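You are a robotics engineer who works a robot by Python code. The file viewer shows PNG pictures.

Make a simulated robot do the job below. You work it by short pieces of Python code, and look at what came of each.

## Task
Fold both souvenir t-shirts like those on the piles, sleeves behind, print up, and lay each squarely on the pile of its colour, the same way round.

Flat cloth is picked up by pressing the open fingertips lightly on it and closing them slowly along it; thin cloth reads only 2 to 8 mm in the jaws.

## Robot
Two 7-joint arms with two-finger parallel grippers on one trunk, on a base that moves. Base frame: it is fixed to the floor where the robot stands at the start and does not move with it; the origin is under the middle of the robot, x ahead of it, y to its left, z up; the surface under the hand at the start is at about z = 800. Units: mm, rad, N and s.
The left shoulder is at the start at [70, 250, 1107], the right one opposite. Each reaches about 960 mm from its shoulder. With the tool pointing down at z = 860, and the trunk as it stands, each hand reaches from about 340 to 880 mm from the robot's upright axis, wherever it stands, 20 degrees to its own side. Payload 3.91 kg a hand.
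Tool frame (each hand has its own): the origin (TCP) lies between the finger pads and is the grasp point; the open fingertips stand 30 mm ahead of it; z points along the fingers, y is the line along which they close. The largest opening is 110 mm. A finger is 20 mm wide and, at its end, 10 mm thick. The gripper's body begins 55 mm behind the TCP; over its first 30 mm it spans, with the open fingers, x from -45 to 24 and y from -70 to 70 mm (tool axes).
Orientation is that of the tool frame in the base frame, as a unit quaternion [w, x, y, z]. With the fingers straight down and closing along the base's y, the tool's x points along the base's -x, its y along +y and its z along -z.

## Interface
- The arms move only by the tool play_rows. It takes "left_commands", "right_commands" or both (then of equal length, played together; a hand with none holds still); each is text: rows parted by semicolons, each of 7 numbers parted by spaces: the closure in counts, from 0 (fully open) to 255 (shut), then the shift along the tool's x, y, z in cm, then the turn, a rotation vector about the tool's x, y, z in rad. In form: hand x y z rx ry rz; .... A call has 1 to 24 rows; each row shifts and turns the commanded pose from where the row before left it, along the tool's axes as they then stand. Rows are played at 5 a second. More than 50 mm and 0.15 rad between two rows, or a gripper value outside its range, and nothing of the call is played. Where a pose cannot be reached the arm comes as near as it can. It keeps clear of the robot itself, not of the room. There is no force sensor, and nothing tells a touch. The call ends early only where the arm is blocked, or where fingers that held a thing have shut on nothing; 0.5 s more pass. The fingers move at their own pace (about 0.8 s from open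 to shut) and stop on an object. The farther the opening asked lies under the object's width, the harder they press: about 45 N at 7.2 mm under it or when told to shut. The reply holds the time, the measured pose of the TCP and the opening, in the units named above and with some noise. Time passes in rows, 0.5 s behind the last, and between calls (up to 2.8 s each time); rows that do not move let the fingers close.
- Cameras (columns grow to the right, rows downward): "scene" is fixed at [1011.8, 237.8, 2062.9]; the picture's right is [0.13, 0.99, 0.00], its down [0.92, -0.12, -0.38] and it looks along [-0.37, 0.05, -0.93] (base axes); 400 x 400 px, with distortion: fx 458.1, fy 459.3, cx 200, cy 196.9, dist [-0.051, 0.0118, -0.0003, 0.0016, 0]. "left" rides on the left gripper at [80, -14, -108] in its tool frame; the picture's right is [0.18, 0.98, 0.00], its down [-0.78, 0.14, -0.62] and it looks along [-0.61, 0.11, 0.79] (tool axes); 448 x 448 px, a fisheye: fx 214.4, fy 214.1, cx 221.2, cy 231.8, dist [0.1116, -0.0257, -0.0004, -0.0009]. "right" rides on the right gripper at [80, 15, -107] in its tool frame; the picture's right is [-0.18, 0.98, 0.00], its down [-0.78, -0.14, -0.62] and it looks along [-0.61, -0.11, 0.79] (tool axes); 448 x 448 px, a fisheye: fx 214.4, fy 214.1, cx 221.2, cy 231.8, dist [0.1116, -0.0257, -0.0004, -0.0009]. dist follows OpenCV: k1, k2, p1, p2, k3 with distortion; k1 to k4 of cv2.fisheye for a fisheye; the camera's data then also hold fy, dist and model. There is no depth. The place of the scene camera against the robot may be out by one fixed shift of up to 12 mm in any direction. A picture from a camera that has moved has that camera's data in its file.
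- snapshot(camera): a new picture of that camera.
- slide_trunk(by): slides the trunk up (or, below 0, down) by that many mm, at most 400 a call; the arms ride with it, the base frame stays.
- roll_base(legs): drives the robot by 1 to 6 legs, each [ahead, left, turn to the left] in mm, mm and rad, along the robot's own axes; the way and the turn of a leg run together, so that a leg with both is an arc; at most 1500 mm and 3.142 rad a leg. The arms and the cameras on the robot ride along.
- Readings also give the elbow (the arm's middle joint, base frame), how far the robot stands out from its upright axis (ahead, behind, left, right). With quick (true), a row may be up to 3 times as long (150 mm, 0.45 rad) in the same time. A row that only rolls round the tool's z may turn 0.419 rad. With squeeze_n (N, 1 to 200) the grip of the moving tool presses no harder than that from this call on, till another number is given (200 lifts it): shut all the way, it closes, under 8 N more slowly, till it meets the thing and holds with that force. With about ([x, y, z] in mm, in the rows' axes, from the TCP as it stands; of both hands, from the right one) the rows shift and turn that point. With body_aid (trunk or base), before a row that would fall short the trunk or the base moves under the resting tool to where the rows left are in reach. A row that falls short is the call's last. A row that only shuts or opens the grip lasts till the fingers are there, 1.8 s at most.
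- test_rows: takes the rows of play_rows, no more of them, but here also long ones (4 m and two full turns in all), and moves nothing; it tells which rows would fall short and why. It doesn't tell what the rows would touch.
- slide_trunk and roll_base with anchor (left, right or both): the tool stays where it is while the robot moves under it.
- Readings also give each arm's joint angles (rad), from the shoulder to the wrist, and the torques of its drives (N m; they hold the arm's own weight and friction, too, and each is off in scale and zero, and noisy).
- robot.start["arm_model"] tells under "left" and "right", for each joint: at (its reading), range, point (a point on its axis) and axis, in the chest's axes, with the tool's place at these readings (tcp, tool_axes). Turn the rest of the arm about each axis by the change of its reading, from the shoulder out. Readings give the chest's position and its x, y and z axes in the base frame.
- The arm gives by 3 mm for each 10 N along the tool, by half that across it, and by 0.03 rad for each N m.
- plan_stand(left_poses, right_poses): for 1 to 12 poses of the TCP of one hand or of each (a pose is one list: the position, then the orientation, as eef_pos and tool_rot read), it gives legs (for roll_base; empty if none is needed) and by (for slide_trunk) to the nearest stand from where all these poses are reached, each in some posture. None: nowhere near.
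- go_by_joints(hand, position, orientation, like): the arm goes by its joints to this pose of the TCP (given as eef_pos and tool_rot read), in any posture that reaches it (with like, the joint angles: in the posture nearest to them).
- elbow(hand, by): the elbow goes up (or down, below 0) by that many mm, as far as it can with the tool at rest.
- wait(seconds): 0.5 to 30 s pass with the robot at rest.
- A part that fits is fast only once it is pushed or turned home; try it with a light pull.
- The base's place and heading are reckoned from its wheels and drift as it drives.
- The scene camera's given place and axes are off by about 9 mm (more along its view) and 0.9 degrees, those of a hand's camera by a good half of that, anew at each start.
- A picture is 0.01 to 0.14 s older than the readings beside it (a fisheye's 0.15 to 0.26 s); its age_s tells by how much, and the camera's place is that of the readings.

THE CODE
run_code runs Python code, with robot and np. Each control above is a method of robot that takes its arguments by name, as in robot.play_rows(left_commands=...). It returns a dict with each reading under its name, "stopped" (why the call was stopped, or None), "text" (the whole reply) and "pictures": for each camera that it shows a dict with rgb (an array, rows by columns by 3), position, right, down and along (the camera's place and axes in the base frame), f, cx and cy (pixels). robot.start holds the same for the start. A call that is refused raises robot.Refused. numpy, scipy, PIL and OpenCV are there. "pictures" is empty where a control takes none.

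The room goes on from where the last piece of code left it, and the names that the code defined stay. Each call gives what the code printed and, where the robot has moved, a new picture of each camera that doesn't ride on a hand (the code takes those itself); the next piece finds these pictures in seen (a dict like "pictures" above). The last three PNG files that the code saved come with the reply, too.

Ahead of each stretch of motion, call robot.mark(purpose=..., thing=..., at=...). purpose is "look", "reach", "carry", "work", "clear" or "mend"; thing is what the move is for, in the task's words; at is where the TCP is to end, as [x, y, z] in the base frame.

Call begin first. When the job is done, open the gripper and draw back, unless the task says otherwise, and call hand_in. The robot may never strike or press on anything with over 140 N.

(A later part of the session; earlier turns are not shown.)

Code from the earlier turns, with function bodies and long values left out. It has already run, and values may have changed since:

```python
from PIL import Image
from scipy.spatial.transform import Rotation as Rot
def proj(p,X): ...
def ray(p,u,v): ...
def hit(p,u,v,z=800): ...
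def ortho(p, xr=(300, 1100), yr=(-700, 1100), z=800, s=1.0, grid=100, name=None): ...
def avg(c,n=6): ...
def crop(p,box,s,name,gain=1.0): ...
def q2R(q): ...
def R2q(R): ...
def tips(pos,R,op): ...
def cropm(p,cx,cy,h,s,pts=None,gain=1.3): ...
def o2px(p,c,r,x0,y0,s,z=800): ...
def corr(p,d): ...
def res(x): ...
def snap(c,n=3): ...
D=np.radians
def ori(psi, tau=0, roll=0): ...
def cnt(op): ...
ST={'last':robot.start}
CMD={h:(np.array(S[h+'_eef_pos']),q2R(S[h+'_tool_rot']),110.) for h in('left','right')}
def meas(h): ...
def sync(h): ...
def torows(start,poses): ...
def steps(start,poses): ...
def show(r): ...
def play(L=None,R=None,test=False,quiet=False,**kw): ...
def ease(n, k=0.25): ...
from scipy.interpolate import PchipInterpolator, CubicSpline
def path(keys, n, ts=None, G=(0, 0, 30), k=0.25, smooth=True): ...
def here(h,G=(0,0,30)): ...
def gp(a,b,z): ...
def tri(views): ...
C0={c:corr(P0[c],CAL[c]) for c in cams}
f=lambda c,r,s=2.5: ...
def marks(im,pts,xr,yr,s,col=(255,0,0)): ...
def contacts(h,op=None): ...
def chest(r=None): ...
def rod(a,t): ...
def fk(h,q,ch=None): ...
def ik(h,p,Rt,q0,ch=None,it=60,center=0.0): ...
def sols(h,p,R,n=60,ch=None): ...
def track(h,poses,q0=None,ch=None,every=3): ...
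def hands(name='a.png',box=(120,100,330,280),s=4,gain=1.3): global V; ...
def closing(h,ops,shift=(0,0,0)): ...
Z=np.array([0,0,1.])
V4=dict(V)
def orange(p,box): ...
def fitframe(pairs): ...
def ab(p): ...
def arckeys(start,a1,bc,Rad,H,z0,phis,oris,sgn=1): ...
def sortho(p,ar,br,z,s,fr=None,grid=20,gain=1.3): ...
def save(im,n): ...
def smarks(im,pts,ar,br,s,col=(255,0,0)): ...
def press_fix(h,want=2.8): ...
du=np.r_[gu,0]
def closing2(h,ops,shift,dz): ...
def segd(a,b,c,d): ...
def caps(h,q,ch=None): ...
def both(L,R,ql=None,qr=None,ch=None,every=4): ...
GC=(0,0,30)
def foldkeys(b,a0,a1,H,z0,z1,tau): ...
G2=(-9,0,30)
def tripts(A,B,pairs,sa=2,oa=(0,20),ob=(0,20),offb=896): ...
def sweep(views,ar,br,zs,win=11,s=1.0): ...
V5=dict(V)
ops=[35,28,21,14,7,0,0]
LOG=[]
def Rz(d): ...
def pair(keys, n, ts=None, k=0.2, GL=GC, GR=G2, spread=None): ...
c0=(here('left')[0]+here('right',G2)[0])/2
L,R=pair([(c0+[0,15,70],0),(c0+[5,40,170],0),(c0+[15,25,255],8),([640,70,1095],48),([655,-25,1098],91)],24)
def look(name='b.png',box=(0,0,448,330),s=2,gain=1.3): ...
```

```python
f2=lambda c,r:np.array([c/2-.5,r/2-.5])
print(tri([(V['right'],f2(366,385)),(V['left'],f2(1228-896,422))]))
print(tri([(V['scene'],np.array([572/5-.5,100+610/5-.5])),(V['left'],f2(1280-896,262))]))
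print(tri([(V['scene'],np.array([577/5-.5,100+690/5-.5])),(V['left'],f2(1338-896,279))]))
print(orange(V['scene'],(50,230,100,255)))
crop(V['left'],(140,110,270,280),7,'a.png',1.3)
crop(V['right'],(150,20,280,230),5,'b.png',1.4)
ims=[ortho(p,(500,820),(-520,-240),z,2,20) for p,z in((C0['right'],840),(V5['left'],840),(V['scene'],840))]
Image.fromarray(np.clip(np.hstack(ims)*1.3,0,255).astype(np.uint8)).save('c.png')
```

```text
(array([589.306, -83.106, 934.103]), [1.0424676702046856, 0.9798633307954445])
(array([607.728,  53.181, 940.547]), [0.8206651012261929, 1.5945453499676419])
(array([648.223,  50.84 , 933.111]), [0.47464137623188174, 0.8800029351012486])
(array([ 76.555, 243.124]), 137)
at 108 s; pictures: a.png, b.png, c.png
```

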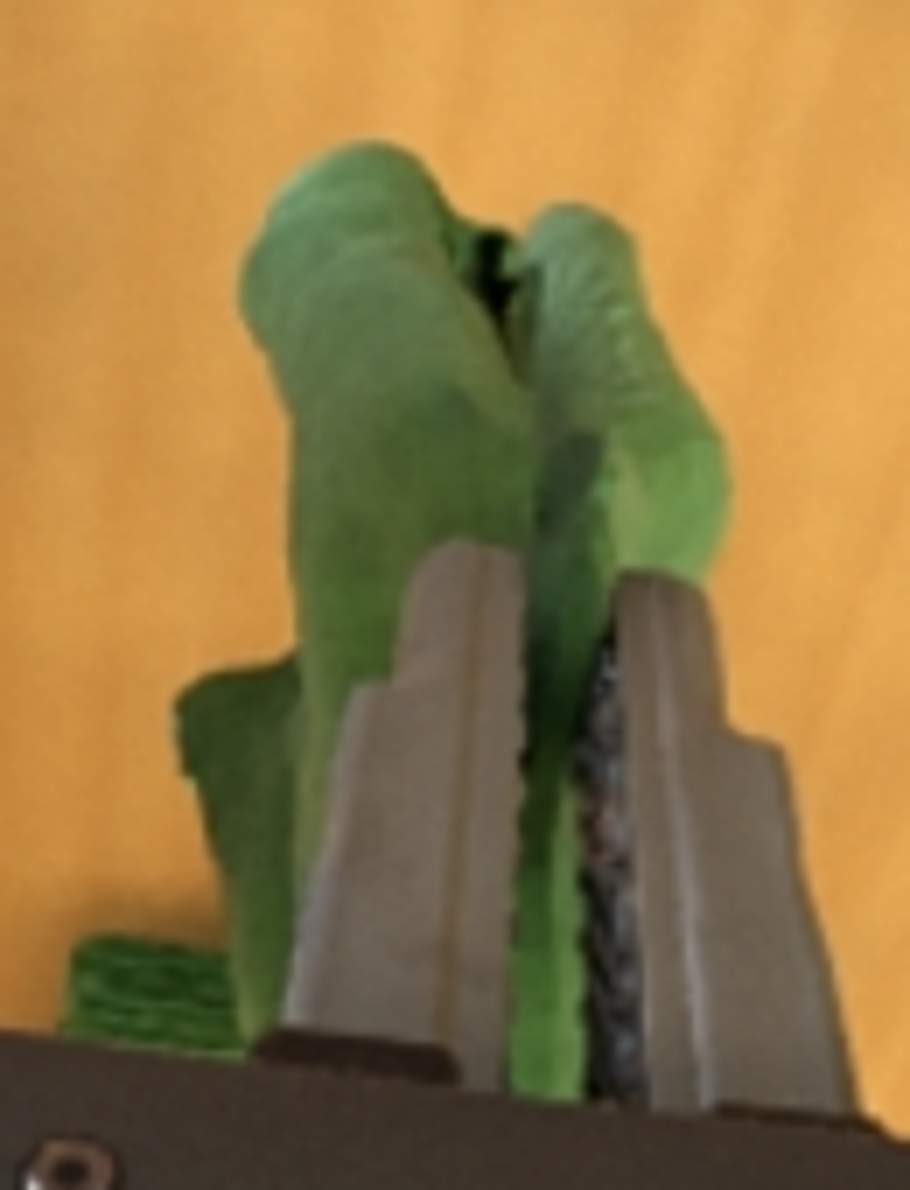

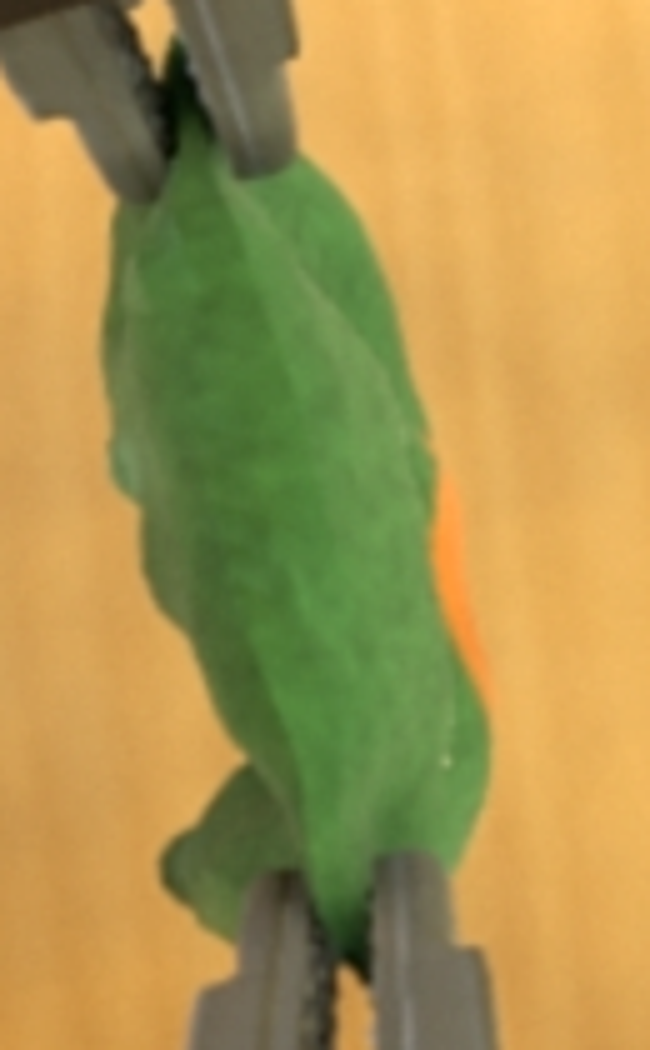

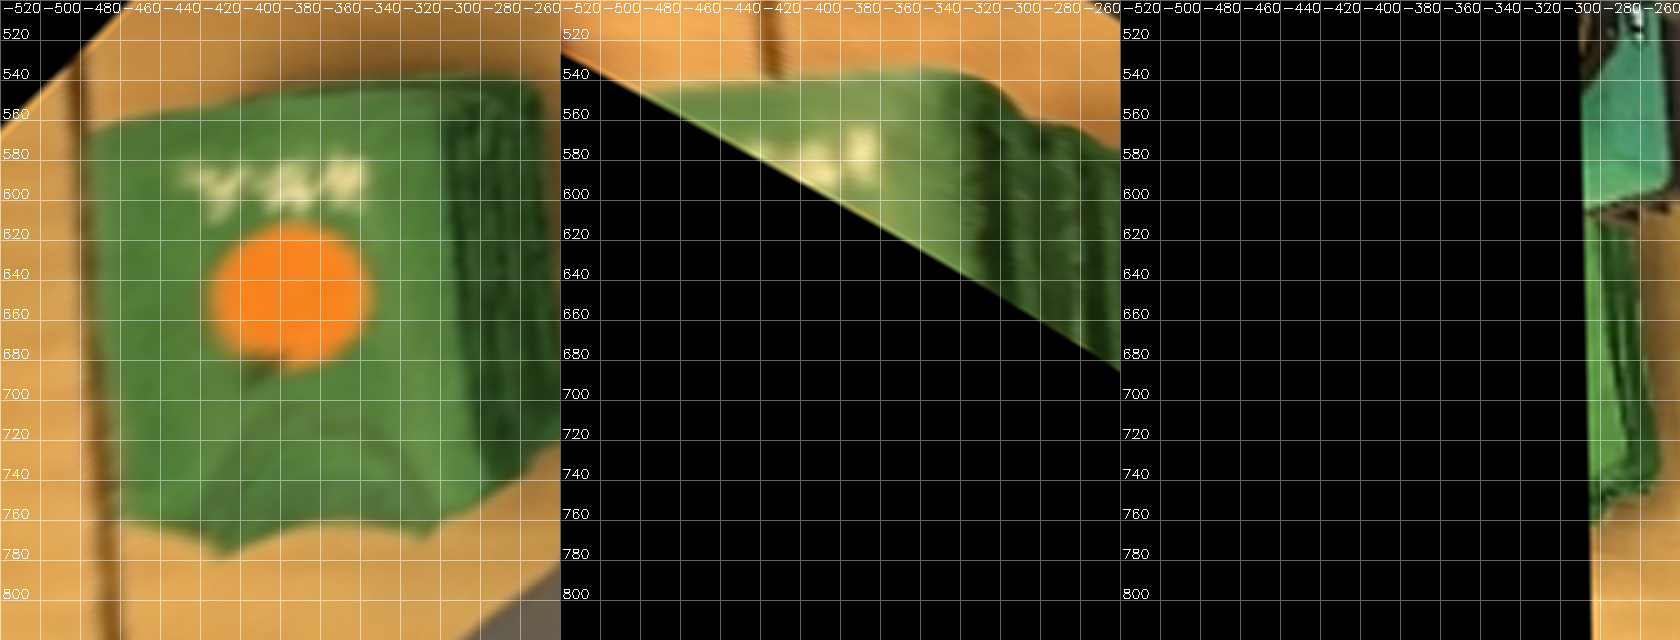

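```python
def roll(legs,**kw):
    r=robot.roll_base(legs=legs,**kw); ST['last']=r
    for h in CMD: sync(h)
    print(r['text']); return r
robot.mark(purpose='carry',thing='folded green t-shirt to the green pile',at=[708,-295,1127])
r=roll([[60,-340,0]])
look()
ims=[ortho(V[c],(480,840),(-540,-200),845,2.2,20) for c in('right','left')]
Image.fromarray(np.clip(np.hstack(ims)*1.3,0,255).astype(np.uint8)).save('c.png')
```

```text
time_s: 110.4
left_eef_pos: [708.5, -294.7, 1126.9]
left_tool_rot: [0.0, 0.675, 0.738, -0.001]
left_opening: 7.2
left_joint angles: [1.963, 0.286, -1.642, 1.279, 1.918, -1.714, -0.478]
left_joint torques: [20.58, 1.86, 7.85, -3.03, 0.02, -0.1, 0.13]
left_elbow: [489.8, 3.8, 1259.9]
right_eef_pos: [721.8, -439.5, 1130.6]
right_tool_rot: [-0.154, 0.661, 0.72, 0.142]
right_opening: 7.2
right_joint angles: [1.73, 0.508, -1.304, 1.347, -1.216, 1.623, -0.724]
right_joint torques: [21.56, -0.28, 8.85, 0.58, -0.25, -0.11, 0.34]
right_elbow: [484.9, -767.0, 1174.1]
trunk travel left (down, up): [-547.0, 393.0]
robot x, y, heading: [61.8, -335.6, 0.001]
stands out: [730.0, 290.0, 410.0, 510.0]
chest position: [65.6, -341.8, 1111.9]
chest axes: [[1.0, 0.0019, -0.005], [-0.0019, 1.0, 0.001], [0.005, -0.001, 1.0]]
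at 112 s; pictures: scene, b.png, c.png
```

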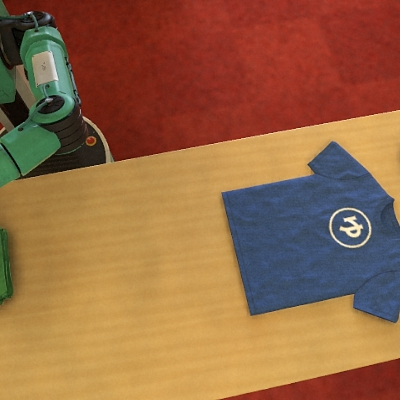

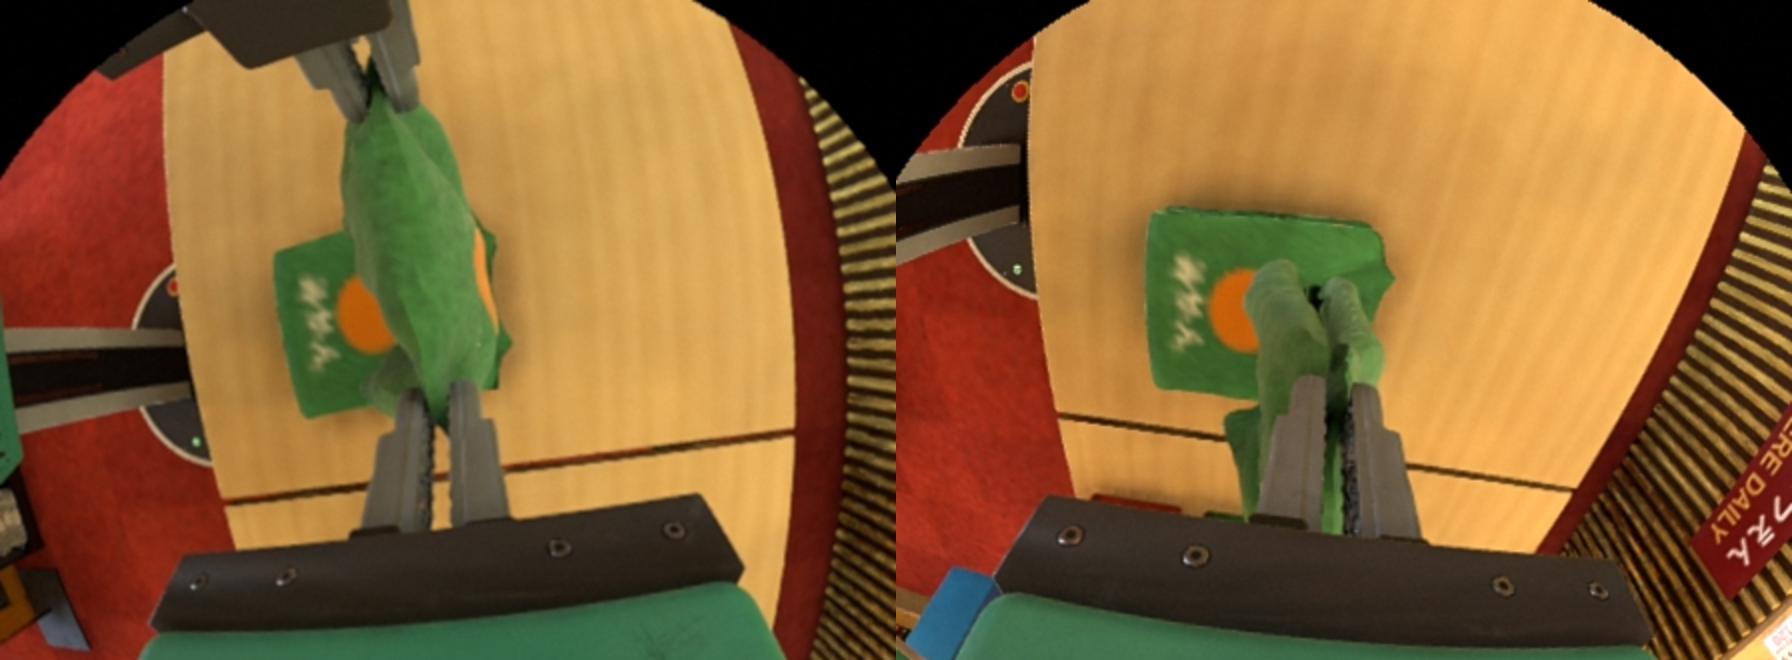

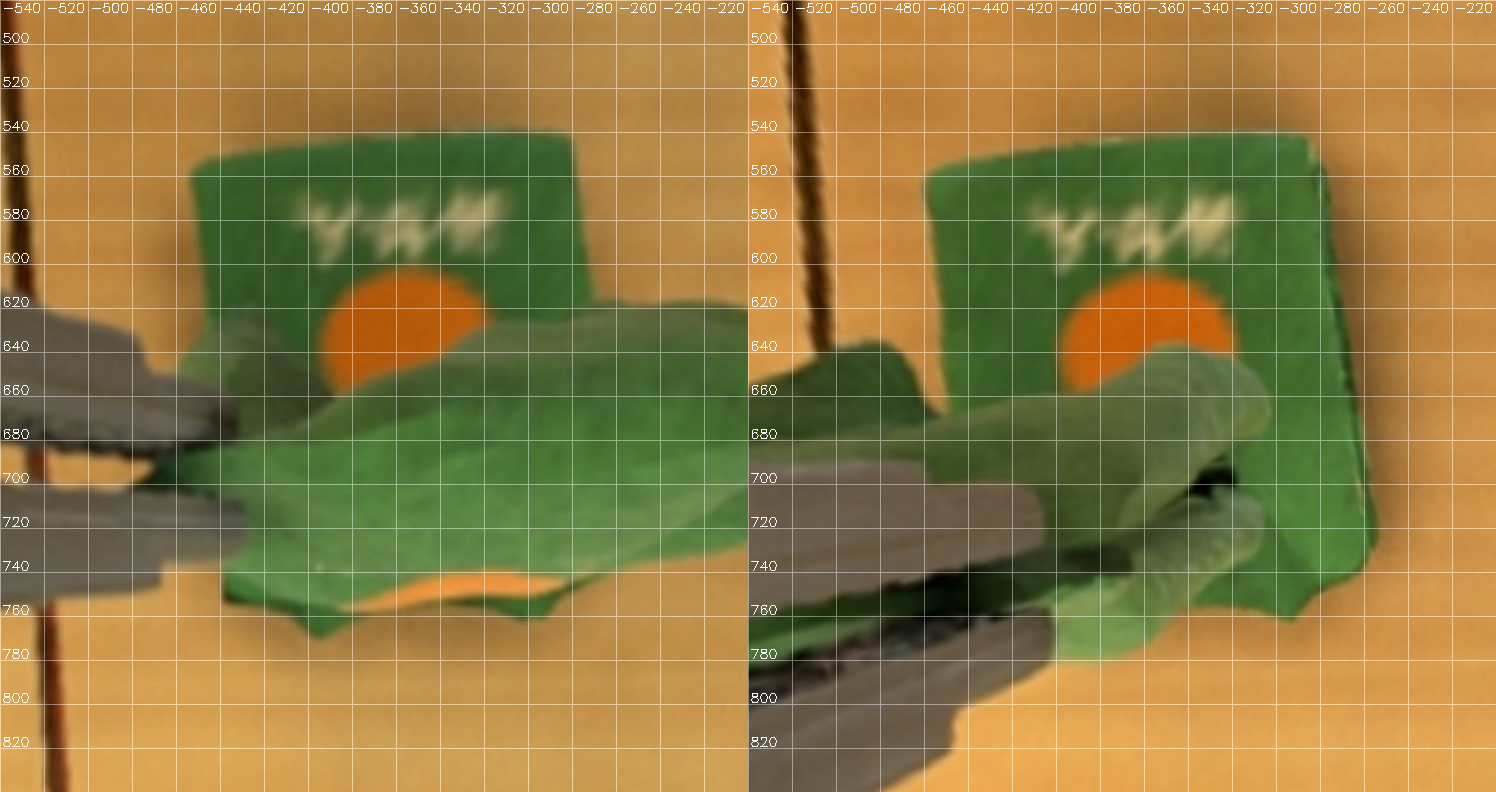

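```python
pO=np.array([545,-368.]); pu=np.array([np.cos(D(5.1)),np.sin(D(5.1))])
def pp(x,z,off=-1): return np.r_[pO+pu*(x-545)+off*np.array([-pu[1],pu[0]]),z]
a=here('left')[0]; b=here('right',G2)[0]; hd=np.degrees(np.arctan2(*(a-b)[[1,0]])); print(hd,a,b)
t0=95.1-hd
L,R=pair([(pp(780,1080),t0,0),(pp(806,1035),t0,0),(pp(745,1018),t0,-6),(pp(692,996),t0,-12)],14,k=0.15)
play(L,R,test=True); both(L,R,every=6)
r=play(L,R)
look()
```

```text
95.2877625640945 [ 708.46  -294.744 1096.9  ] [ 721.48  -435.428 1099.547]
{'left': array([24.664,  0.04 ]), 'right': array([24.703,  0.04 ])} 14
every row is in reach
0 [ 1.96  0.28 -1.65  1.23  1.92 -1.71 -0.52] [ 1.75  0.48 -1.35  1.29 -1.2   1.61 -0.76] [np.float64(0.0), np.float64(0.0)] 44 ('wrist', 'cam')
6 [ 1.83  0.19 -1.68  0.94  1.81 -1.67 -0.74] [ 1.74  0.32 -1.52  0.95 -1.15  1.51 -0.99] [np.float64(0.0), np.float64(0.0)] 44 ('wrist', 'cam')
12 [ 1.85  0.41 -1.69  1.61  1.64 -1.5  -0.29] [ 1.72  0.63 -1.55  1.65 -1.34  1.22 -0.69] [np.float64(0.0), np.float64(0.0)] 44 ('wrist', 'cam')
13 [ 1.85  0.42 -1.69  1.65  1.63 -1.49 -0.26] [ 1.72  0.65 -1.55  1.68 -1.36  1.21 -0.67] [np.float64(0.0), np.float64(0.0)] 44 ('wrist', 'cam')
t 115.5 stopped None
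left [ 678.7 -284.9 1024.1] err [-0.356  1.188  0.069] rot [0.    0.004 0.   ] open 7.2 
   q [1.897, 0.408, -1.742, 1.653, 1.665, -1.454, -0.257] tq [19.55, -0.28, 8.84, -2.85, -0.1, -0.1, 0.03] elb [485.0, 51.0, 1228.9]
right [ 691.3 -430.  1027.4] err [-0.382  0.95  -0.288] rot [0.    0.006 0.003] open 7.2 
   q [1.578, 0.646, -1.353, 1.695, -1.459, 1.328, -0.646] tq [20.71, 0.58, 9.22, 0.42, -0.47, -0.13, 0.19] elb [461.9, -815.1, 1119.0]
at 117 s; pictures: scene, b.png
```

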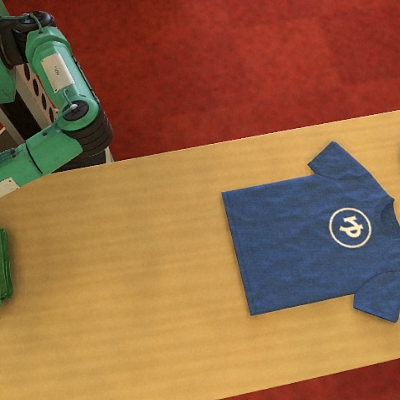

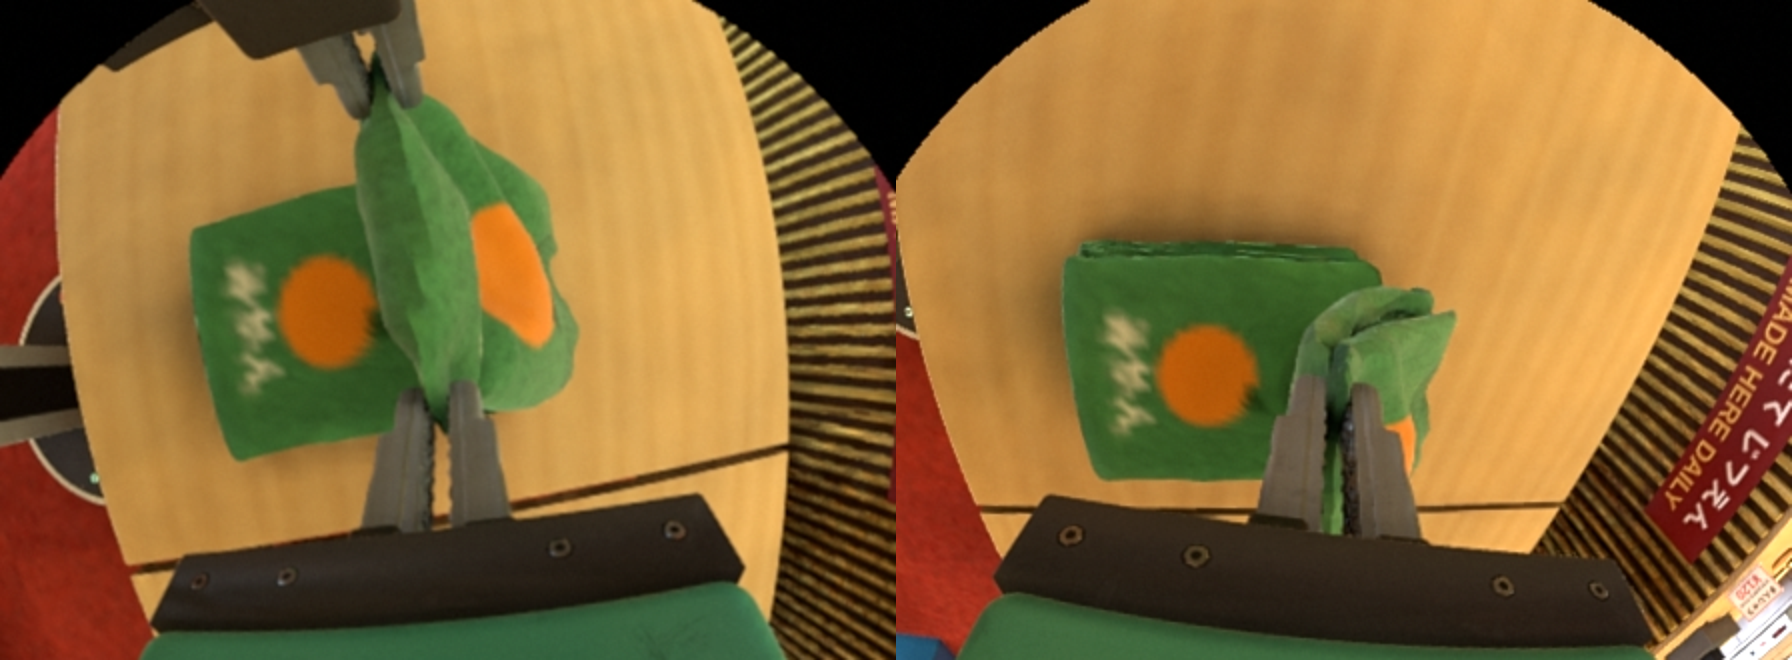

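```python
L,R=pair([(pp(636,953),0,-9),(pp(596,912),0,-18),(pp(574,884),0,-24)],9,k=0.2)
play(L,R,test=True); both(L,R,every=6)
r=play(L,R)
look()
ims=[ortho(V[c],(480,840),(-540,-200),865,2.2,20) for c in('right','left')]
Image.fromarray(np.clip(np.hstack(ims)*1.3,0,255).astype(np.uint8)).save('c.png')
```

```text
{'left': array([22.648,  0.059]), 'right': array([22.694,  0.059])} 9
every row is in reach
0 [ 1.88  0.42 -1.74  1.69  1.63 -1.45 -0.23] [ 1.58  0.66 -1.37  1.73 -1.48  1.3  -0.63] [np.float64(0.0), np.float64(0.0)] 44 ('wrist', 'cam')
6 [ 1.79  0.42 -1.85  2.15  1.11 -1.45  0.32] [ 1.42  0.87 -1.48  2.23 -2.06  1.05 -0.32] [np.float64(0.0), np.float64(0.0)] 44 ('wrist', 'cam')
8 [ 1.75  0.38 -1.9   2.22  0.96 -1.51  0.45] [ 1.32  0.89 -1.49  2.31 -2.27  1.03 -0.25] [np.float64(0.0), np.float64(0.0)] 44 ('wrist', 'cam')
t 118.7 stopped None
left [ 549.3 -297.   907.3] err [-0.875  0.686  0.325] rot [-0.     0.004 -0.001] open 7.2 
   q [1.824, 0.356, -1.96, 2.227, 0.991, -1.45, 0.497] tq [16.29, 0.72, 7.27, -0.93, -0.44, -0.22, -0.02] elb [500.0, 32.0, 1200.1]
right [ 561.8 -442.   910.5] err [-0.649  0.582  0.071] rot [ 0.001 -0.002 -0.004] open 6.8 
   q [1.325, 0.901, -1.494, 2.325, -2.279, 1.03, -0.244] tq [11.85, 2.08, 8.94, 2.74, -0.94, -0.19, 0.28] elb [388.0, -891.1, 1049.1]
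at 122 s; pictures: scene, b.png, c.png
```

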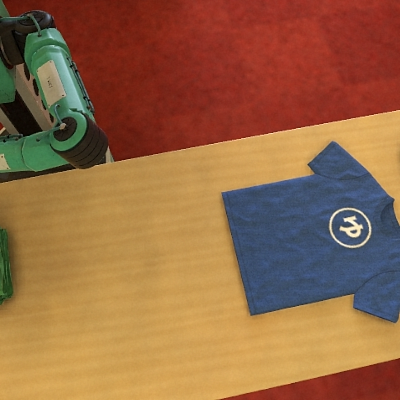

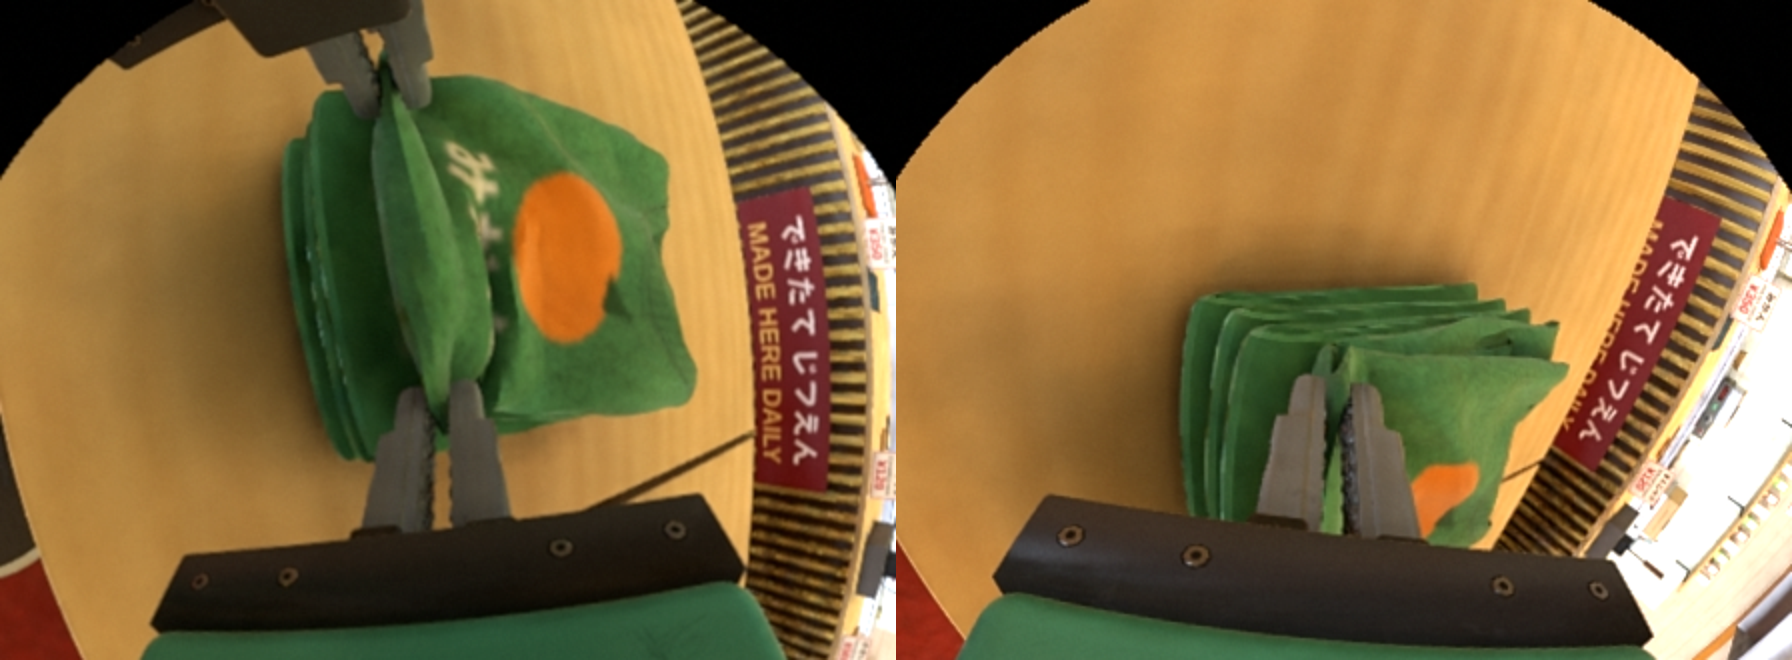

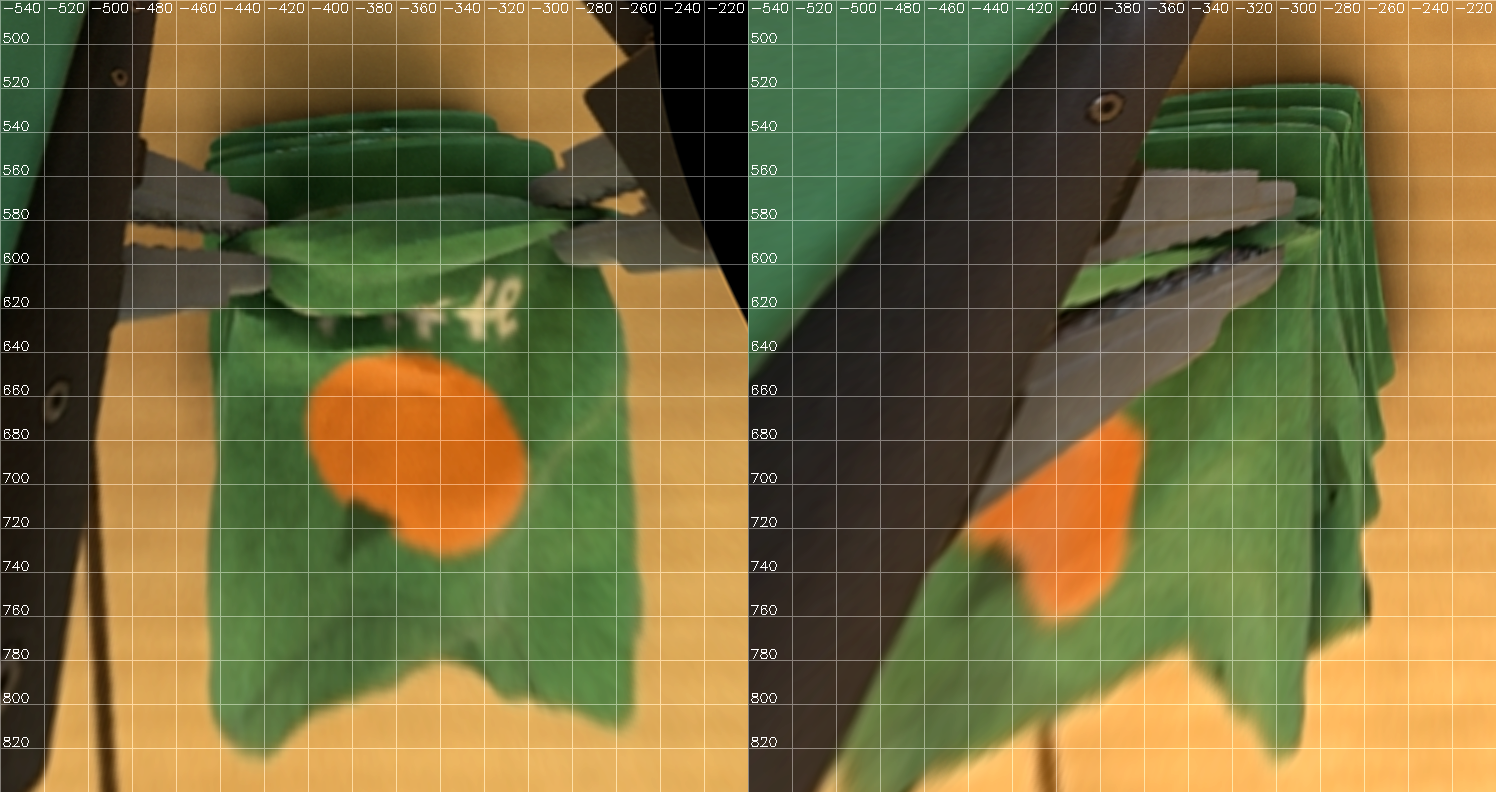

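```python
def tp(pairs,A='right',B='left'):
    for n,(a,b) in pairs.items():
        X,e=tri([(V[A],f2(*a)),(V[B],f2(b[0]-896,b[1]))]); print(n,X.round(1),np.round(e,1))
tp(dict(shL=((667,160),(1567,365)),leaf=((612,282),(1457,520)),shR=((694,380),(1484,535))))
crop(V['right'],(170,20,370,240),5,'a.png',1.5)
crop(V['left'],(190,130,350,290),6,'b.png',1.4)
print(here('left')[0],here('right',G2)[0])
```

```text
shL [ 762.6 -279.1  885.9] [2.3 2.3]
leaf [ 674.  -374.1  899.1] [1.9 1.5]
shR [ 756.8 -425.4  894.7] [0.7 0.6]
[ 567.694 -296.055  882.677] [ 580.254 -436.781  885.323]
at 122 s; pictures: a.png, b.png
```

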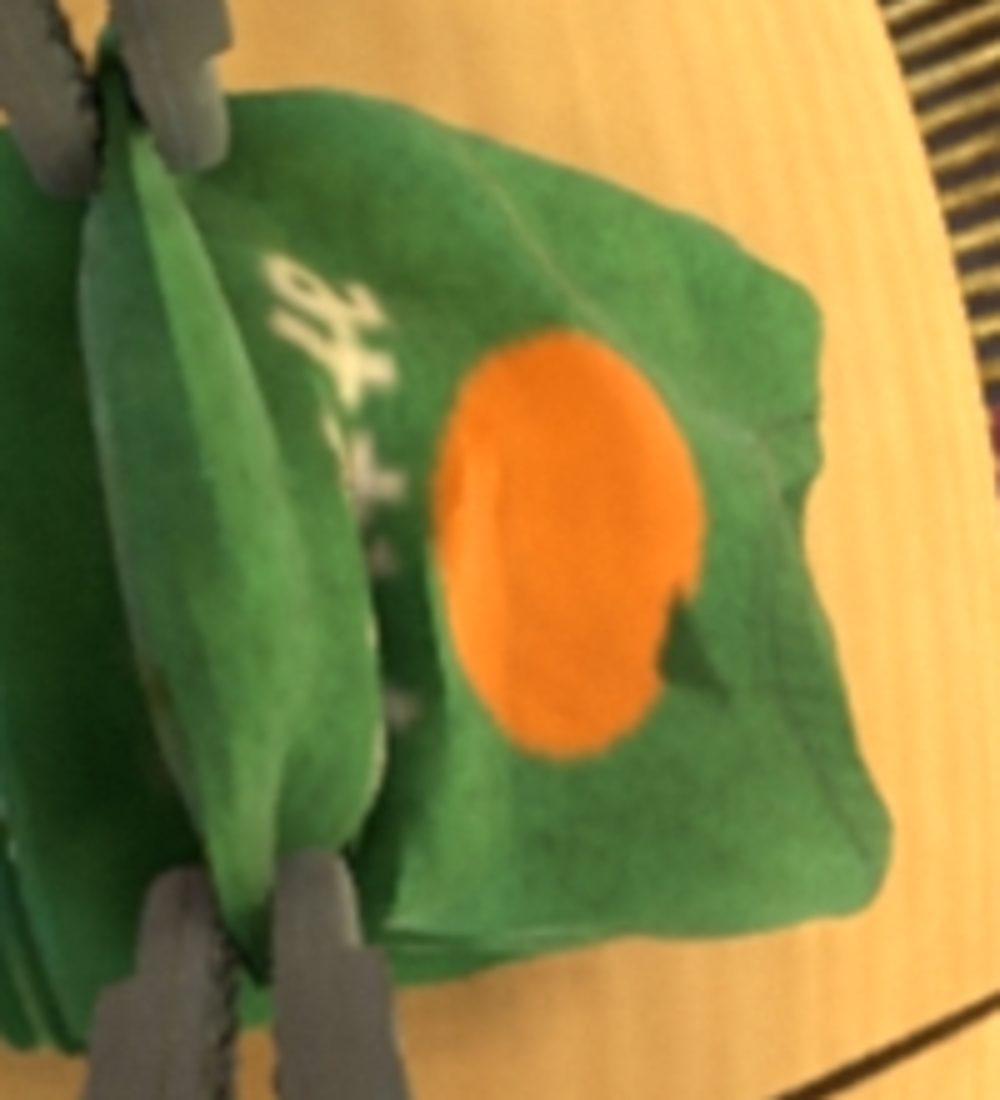

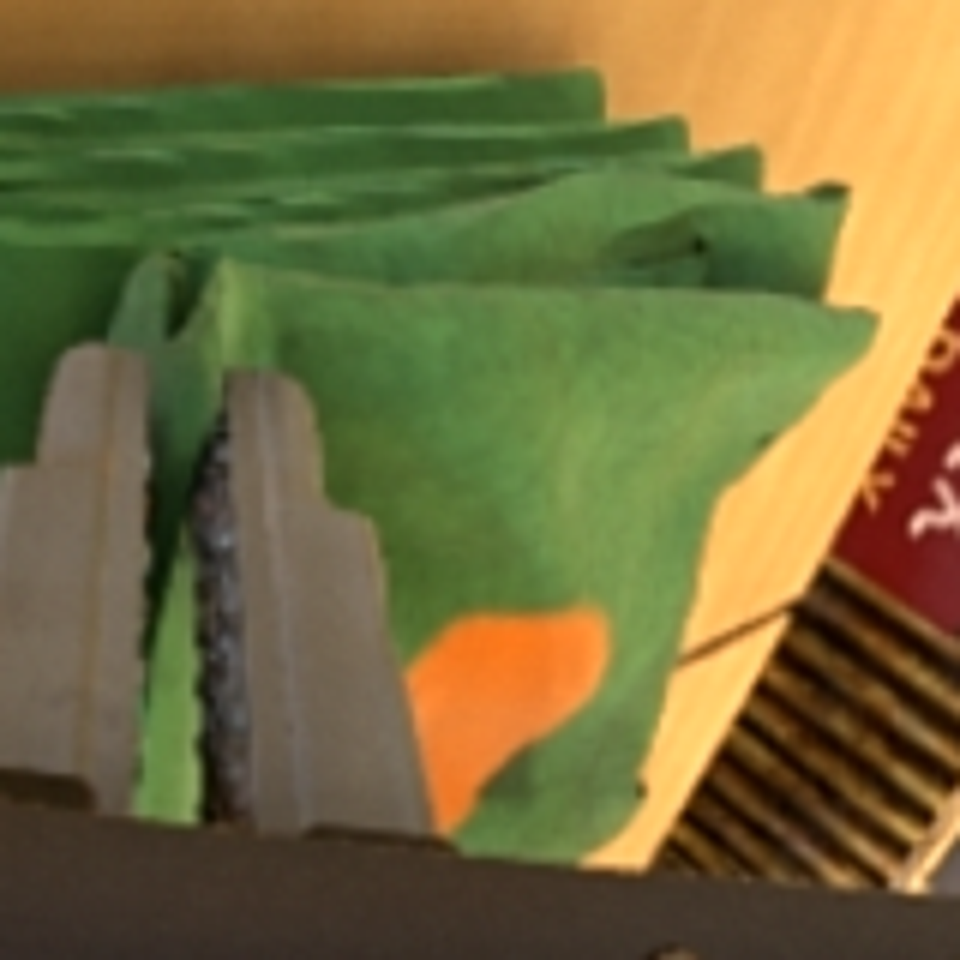

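```python
L,R=pair([(pp(565,881),0,-12),(pp(557,879),0,-24)],5,k=0.2)
play(L,R,test=True); both(L,R,every=4)
```

```text
{'left': array([7.139, 0.098]), 'right': array([7.228, 0.098])} 5
every row is in reach
0 [ 1.8   0.34 -1.97  2.24  0.91 -1.5   0.54] [ 1.28  0.9  -1.48  2.34 -2.38  1.03 -0.23] [np.float64(0.0), np.float64(0.0)] 44 ('wrist', 'cam')
4 [ 1.74  0.19 -2.13  2.32  0.55 -1.81  0.8 ] [ 0.33  0.67 -0.69  2.45 -2.85  1.13 -0.79] [np.float64(0.0), np.float64(0.0)] 44 ('wrist', 'cam')
at 126 s; pictures: scene
```

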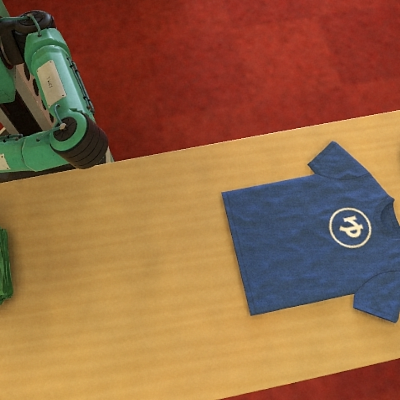

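```python
L,R=pair([(pp(565,880),0,-6),(pp(556,876),0,-12)],4,k=0.2)
track('right',R,every=1)
r=play(L,R)
look()
tp(dict())
```

```text
0 [ 557. -443.  908.] [ 1.26  0.9  -1.46  2.34 -2.35  1.04 -0.25] elb [ 384. -894. 1032.] e 0.0 0.0
1 [ 551. -444.  904.] [ 1.18  0.91 -1.41  2.37 -2.46  1.06 -0.25] elb [ 375. -896. 1013.] e 0.0 0.0
2 [ 545. -444.  901.] [ 1.09  0.91 -1.36  2.4  -2.56  1.07 -0.26] elb [ 364. -897.  993.] e 0.0 0.0
3 [ 540. -445.  898.] [ 0.99  0.91 -1.3   2.42 -2.64  1.09 -0.28] elb [ 353. -897.  973.] e 0.0 0.0
t 130.3 stopped None
left [ 526.7 -299.3  895. ] err [-0.905  0.479  0.213] rot [-0.002 -0.002  0.002] open 7.2 
   q [1.799, 0.248, -2.056, 2.314, 0.759, -1.628, 0.719] tq [15.5, 0.92, 6.4, 0.89, -0.25, -0.2, -0.01] elb [512.9, -8.1, 1191.0]
right [ 539.7 -444.1  898.4] err [-0.042  0.591  0.311] rot [-0.    -0.001  0.   ] open 6.8 
   q [1.21, 0.939, -1.529, 2.433, -2.677, 1.023, -0.138] tq [10.57, 4.21, 6.91, 4.35, -0.92, -0.22, 0.19] elb [367.9, -901.0, 1022.9]
at 131 s; pictures: scene, b.png
```

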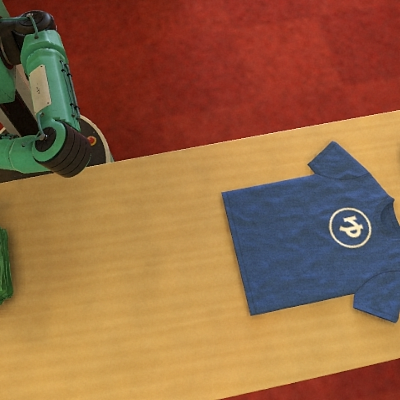

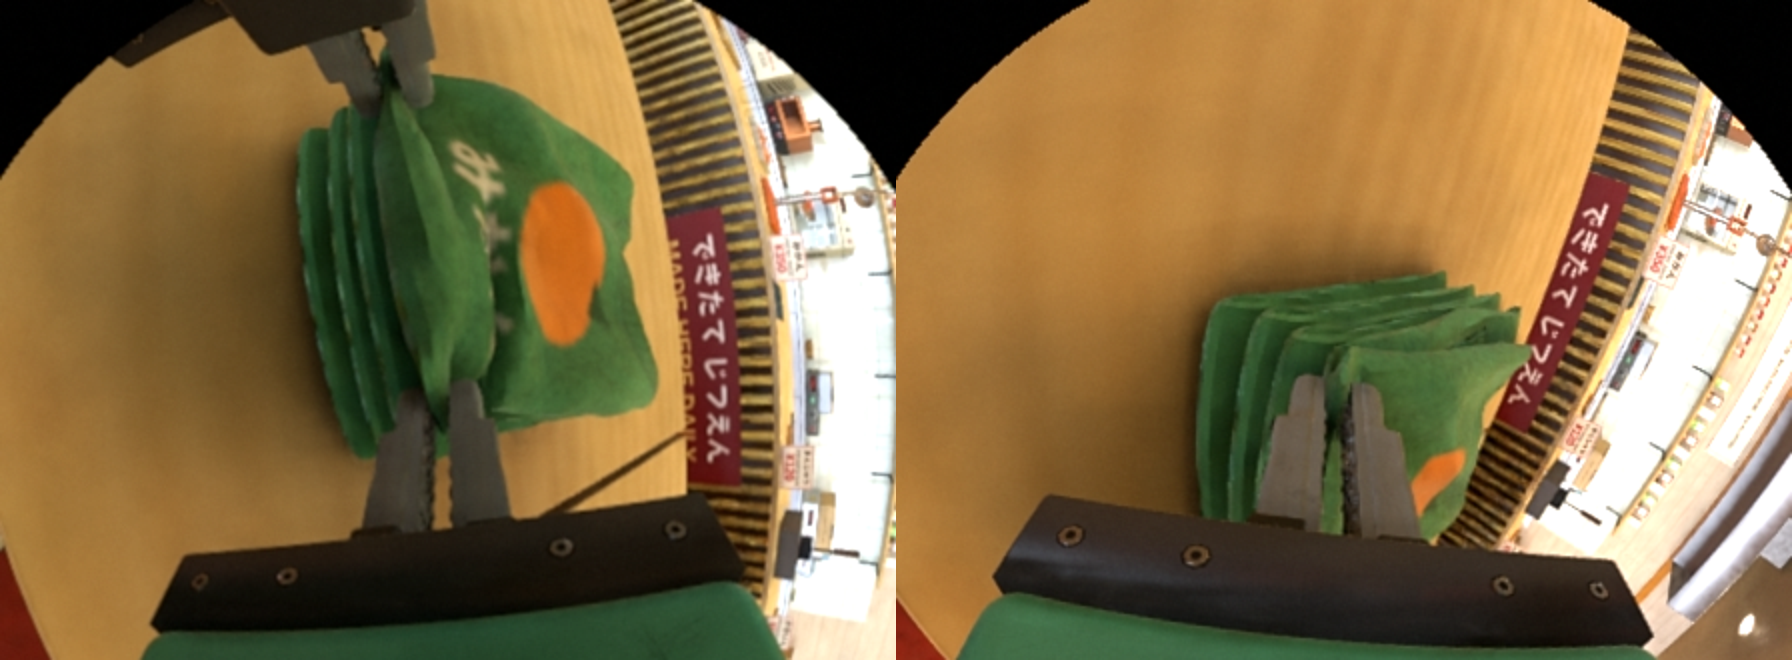

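```python
Lo=[(CMD['left'][0]+Z*z,CMD['left'][1],o) for z,o in((1,16),(3,26))]; Ro=[(CMD['right'][0]+Z*z,CMD['right'][1],o) for z,o in((1,16),(3,26))]
L,R=pair([(pp(541,893),0,4),(pp(535,925),0,20),(pp(590,985),0,46)],10,k=0.15)
L=Lo+[(p,Q,30) for p,Q,o in L]; R=Ro+[(p,Q,30) for p,Q,o in R]
play(L,R,test=True); track('right',R,every=2)
robot.mark(purpose='clear',thing='green t-shirt on its pile',at=list(L[-1][0]))
r=play(L,R)
look()
ims=[ortho(V[c],(480,840),(-540,-200),885,2.2,20) for c in('right','left')]
Image.fromarray(np.clip(np.hstack(ims)*1.3,0,255).astype(np.uint8)).save('c.png')
```

```text
{'left': array([22.323,  0.114]), 'right': array([22.399,  0.114])} 12
every row is in reach
0 [ 540. -445.  899.] [ 1.12  0.93 -1.43  2.42 -2.65  1.05 -0.2 ] elb [ 363. -901. 1000.] e 0.0 0.0
2 [ 533. -445.  906.] [ 1.02  0.91 -1.29  2.44 -2.59  1.11 -0.28] elb [ 355. -898.  978.] e 0.0 0.0
4 [ 525. -446.  936.] [ 1.14  0.89 -1.23  2.43 -2.26  1.21 -0.29] elb [ 375. -893. 1005.] e 0.0 0.0
6 [ 530. -445.  962.] [ 1.31  0.87 -1.25  2.33 -1.9   1.26 -0.3 ] elb [ 397. -886. 1045.] e 0.0 0.0
8 [ 550. -444.  988.] [ 1.45  0.83 -1.3   2.18 -1.62  1.3  -0.36] elb [ 416. -874. 1081.] e 0.0 0.0
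10 [ 585. -440. 1012.] [ 1.56  0.76 -1.36  1.97 -1.38  1.35 -0.45] elb [ 436. -853. 1112.] e 0.0 0.0
11 [ 595. -440. 1017.] [ 1.6   0.74 -1.39  1.91 -1.33  1.36 -0.48] elb [ 441. -847. 1122.] e 0.0 0.0
t 139.4 stopped None
left [ 582.8 -293.5 1013.1] err [ 0.171  1.182 -0.56 ] rot [ 0.006 -0.003  0.003] open 30.4 
   q [1.866, 0.447, -1.674, 1.854, 1.792, -1.522, -0.096] tq [17.51, -0.77, 8.48, -2.84, -0.12, -0.01, 0.02] elb [482.9, 65.0, 1218.0]
right [ 595.9 -438.8 1016.7] err [ 0.479  0.728 -0.656] rot [ 0.001 -0.001  0.007] open 30.0 
   q [1.578, 0.744, -1.365, 1.925, -1.337, 1.37, -0.475] tq [17.08, -0.08, 8.58, -0.37, -0.42, -0.24, 0.3] elb [439.1, -845.9, 1119.1]
at 139 s; pictures: scene, b.png, c.png
```

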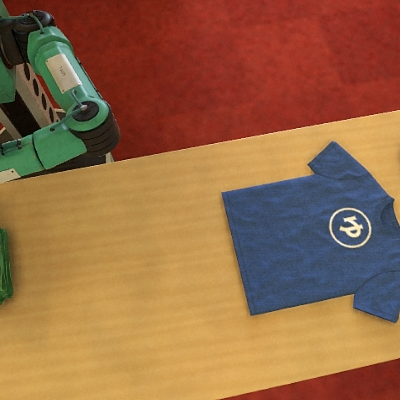

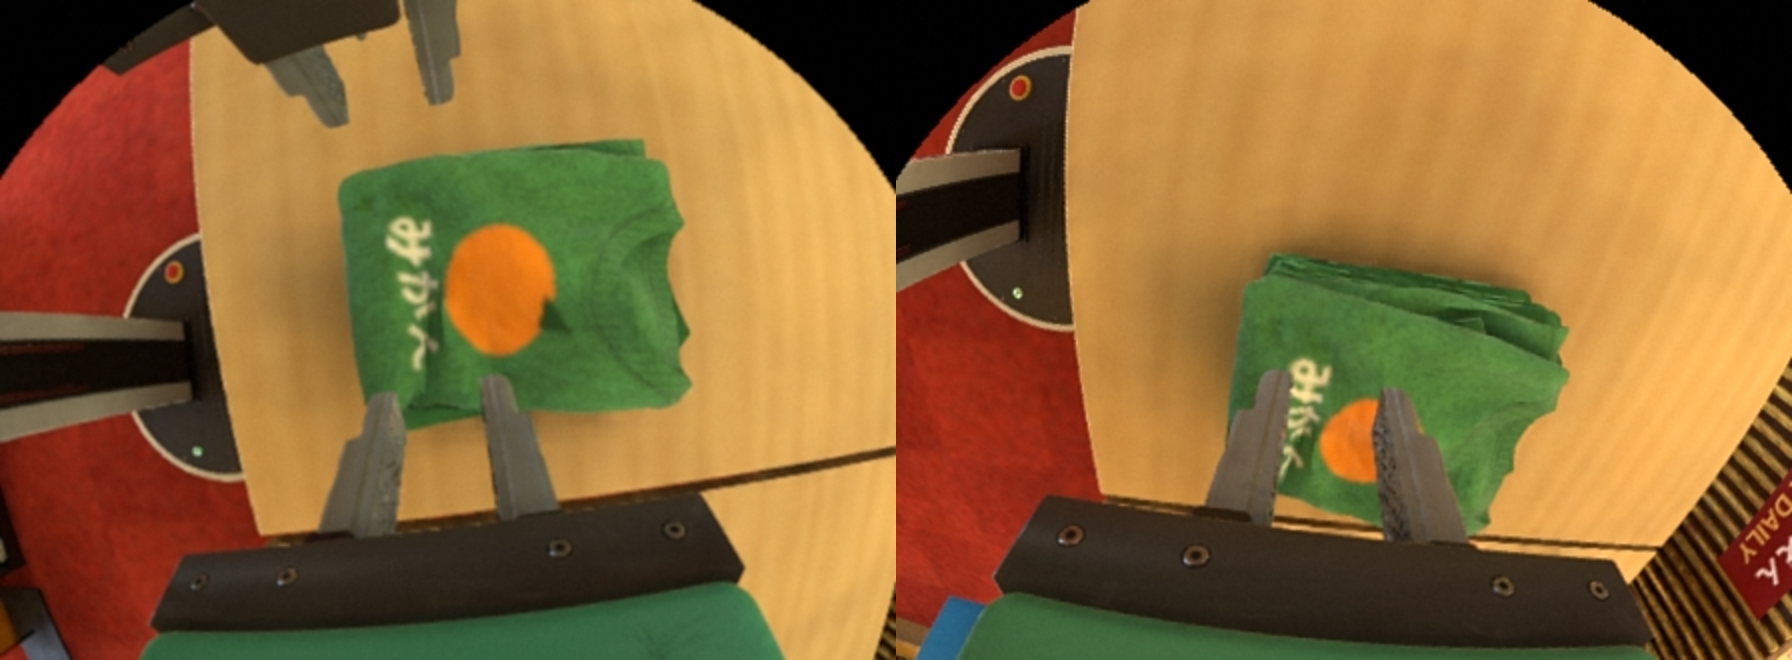

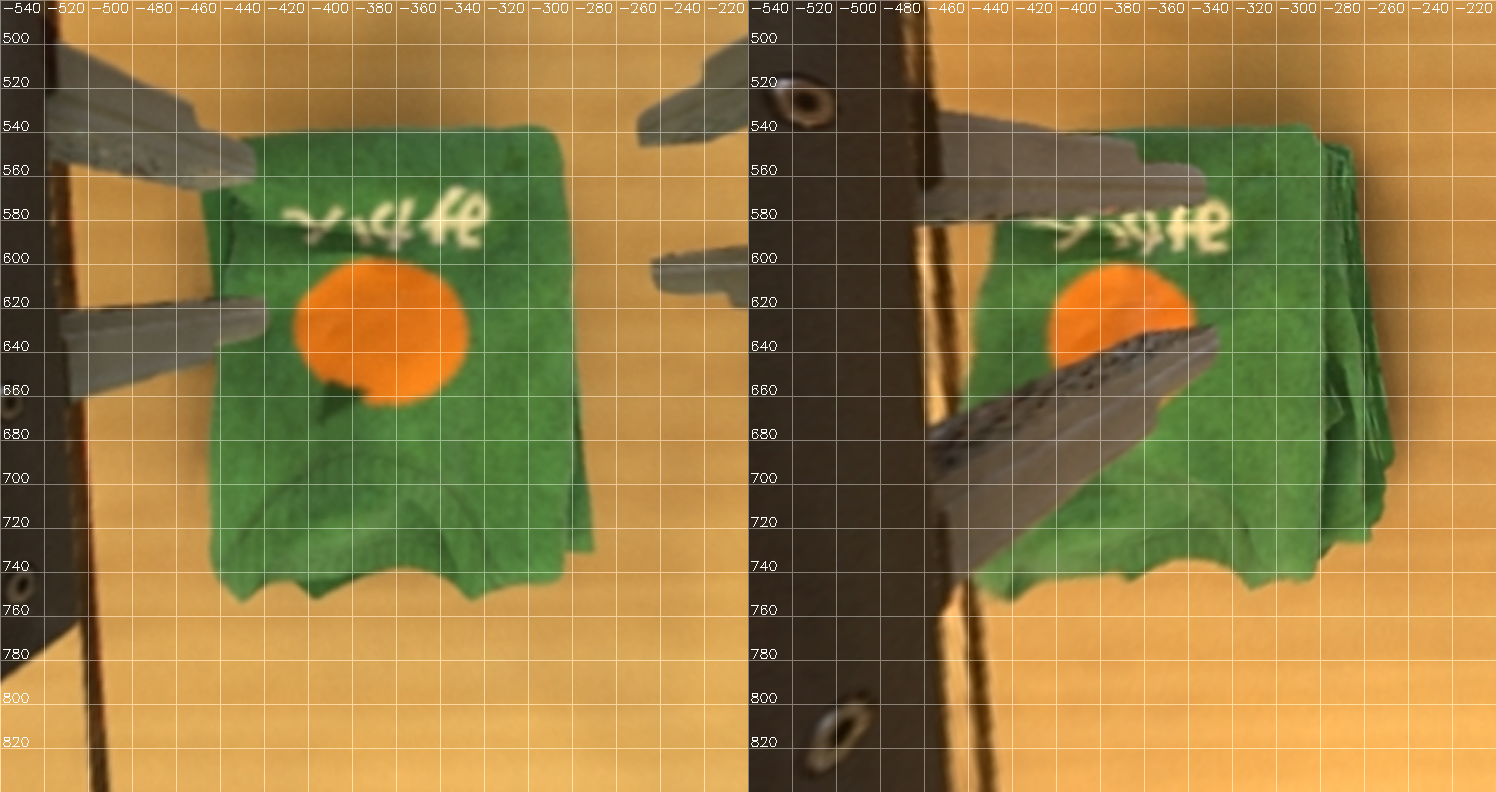

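```python
tp(dict(collarL=((684,222),(1556,411)),collarR=((691,384),(1487,528)),shL=((664,164),(1567,378)),hemL=((643,139),(1568,328)),foldL=((343,180),(1248,282)),pileTipR=((689,334),(1513,470)),text=((418,221),(1320,364))))
def pt_at(c,uv,z): return hit(V[c],*f2(*uv),z).round(1)
print('foldR',pt_at('right',(398,428),872),'shR',pt_at('right',(672,406),880),'edgeR mid',pt_at('right',(570,412),880))
crop(V['right'],(160,55,360,225),5,'a.png',1.5)
crop(V['left'],(150,115,350,280),5,'b.png',1.4)
crop(snap('scene',8),(0,210,50,320),9,'c.png',1.4)
```

```text
collarL [ 763.3 -319.2  866.6] [0.2 0.2]
collarR [ 755.7 -429.9  881.2] [0.6 0.5]
shL [ 742.2 -287.   886. ] [0.2 0.2]
hemL [ 739.1 -260.   865.7] [0.6 0.6]
foldL [ 538.1 -285.6  878.7] [0.9 1. ]
pileTipR [ 778.5 -395.2  838.8] [0.8 0.7]
text [ 585.8 -321.5  886.6] [0.7 0.7]
foldR [ 559.7 -448.7  872. ] shR [ 741.5 -444.3  880. ] edgeR mid [ 671.2 -444.7  880. ]
at 139 s; pictures: a.png, b.png, c.png
```

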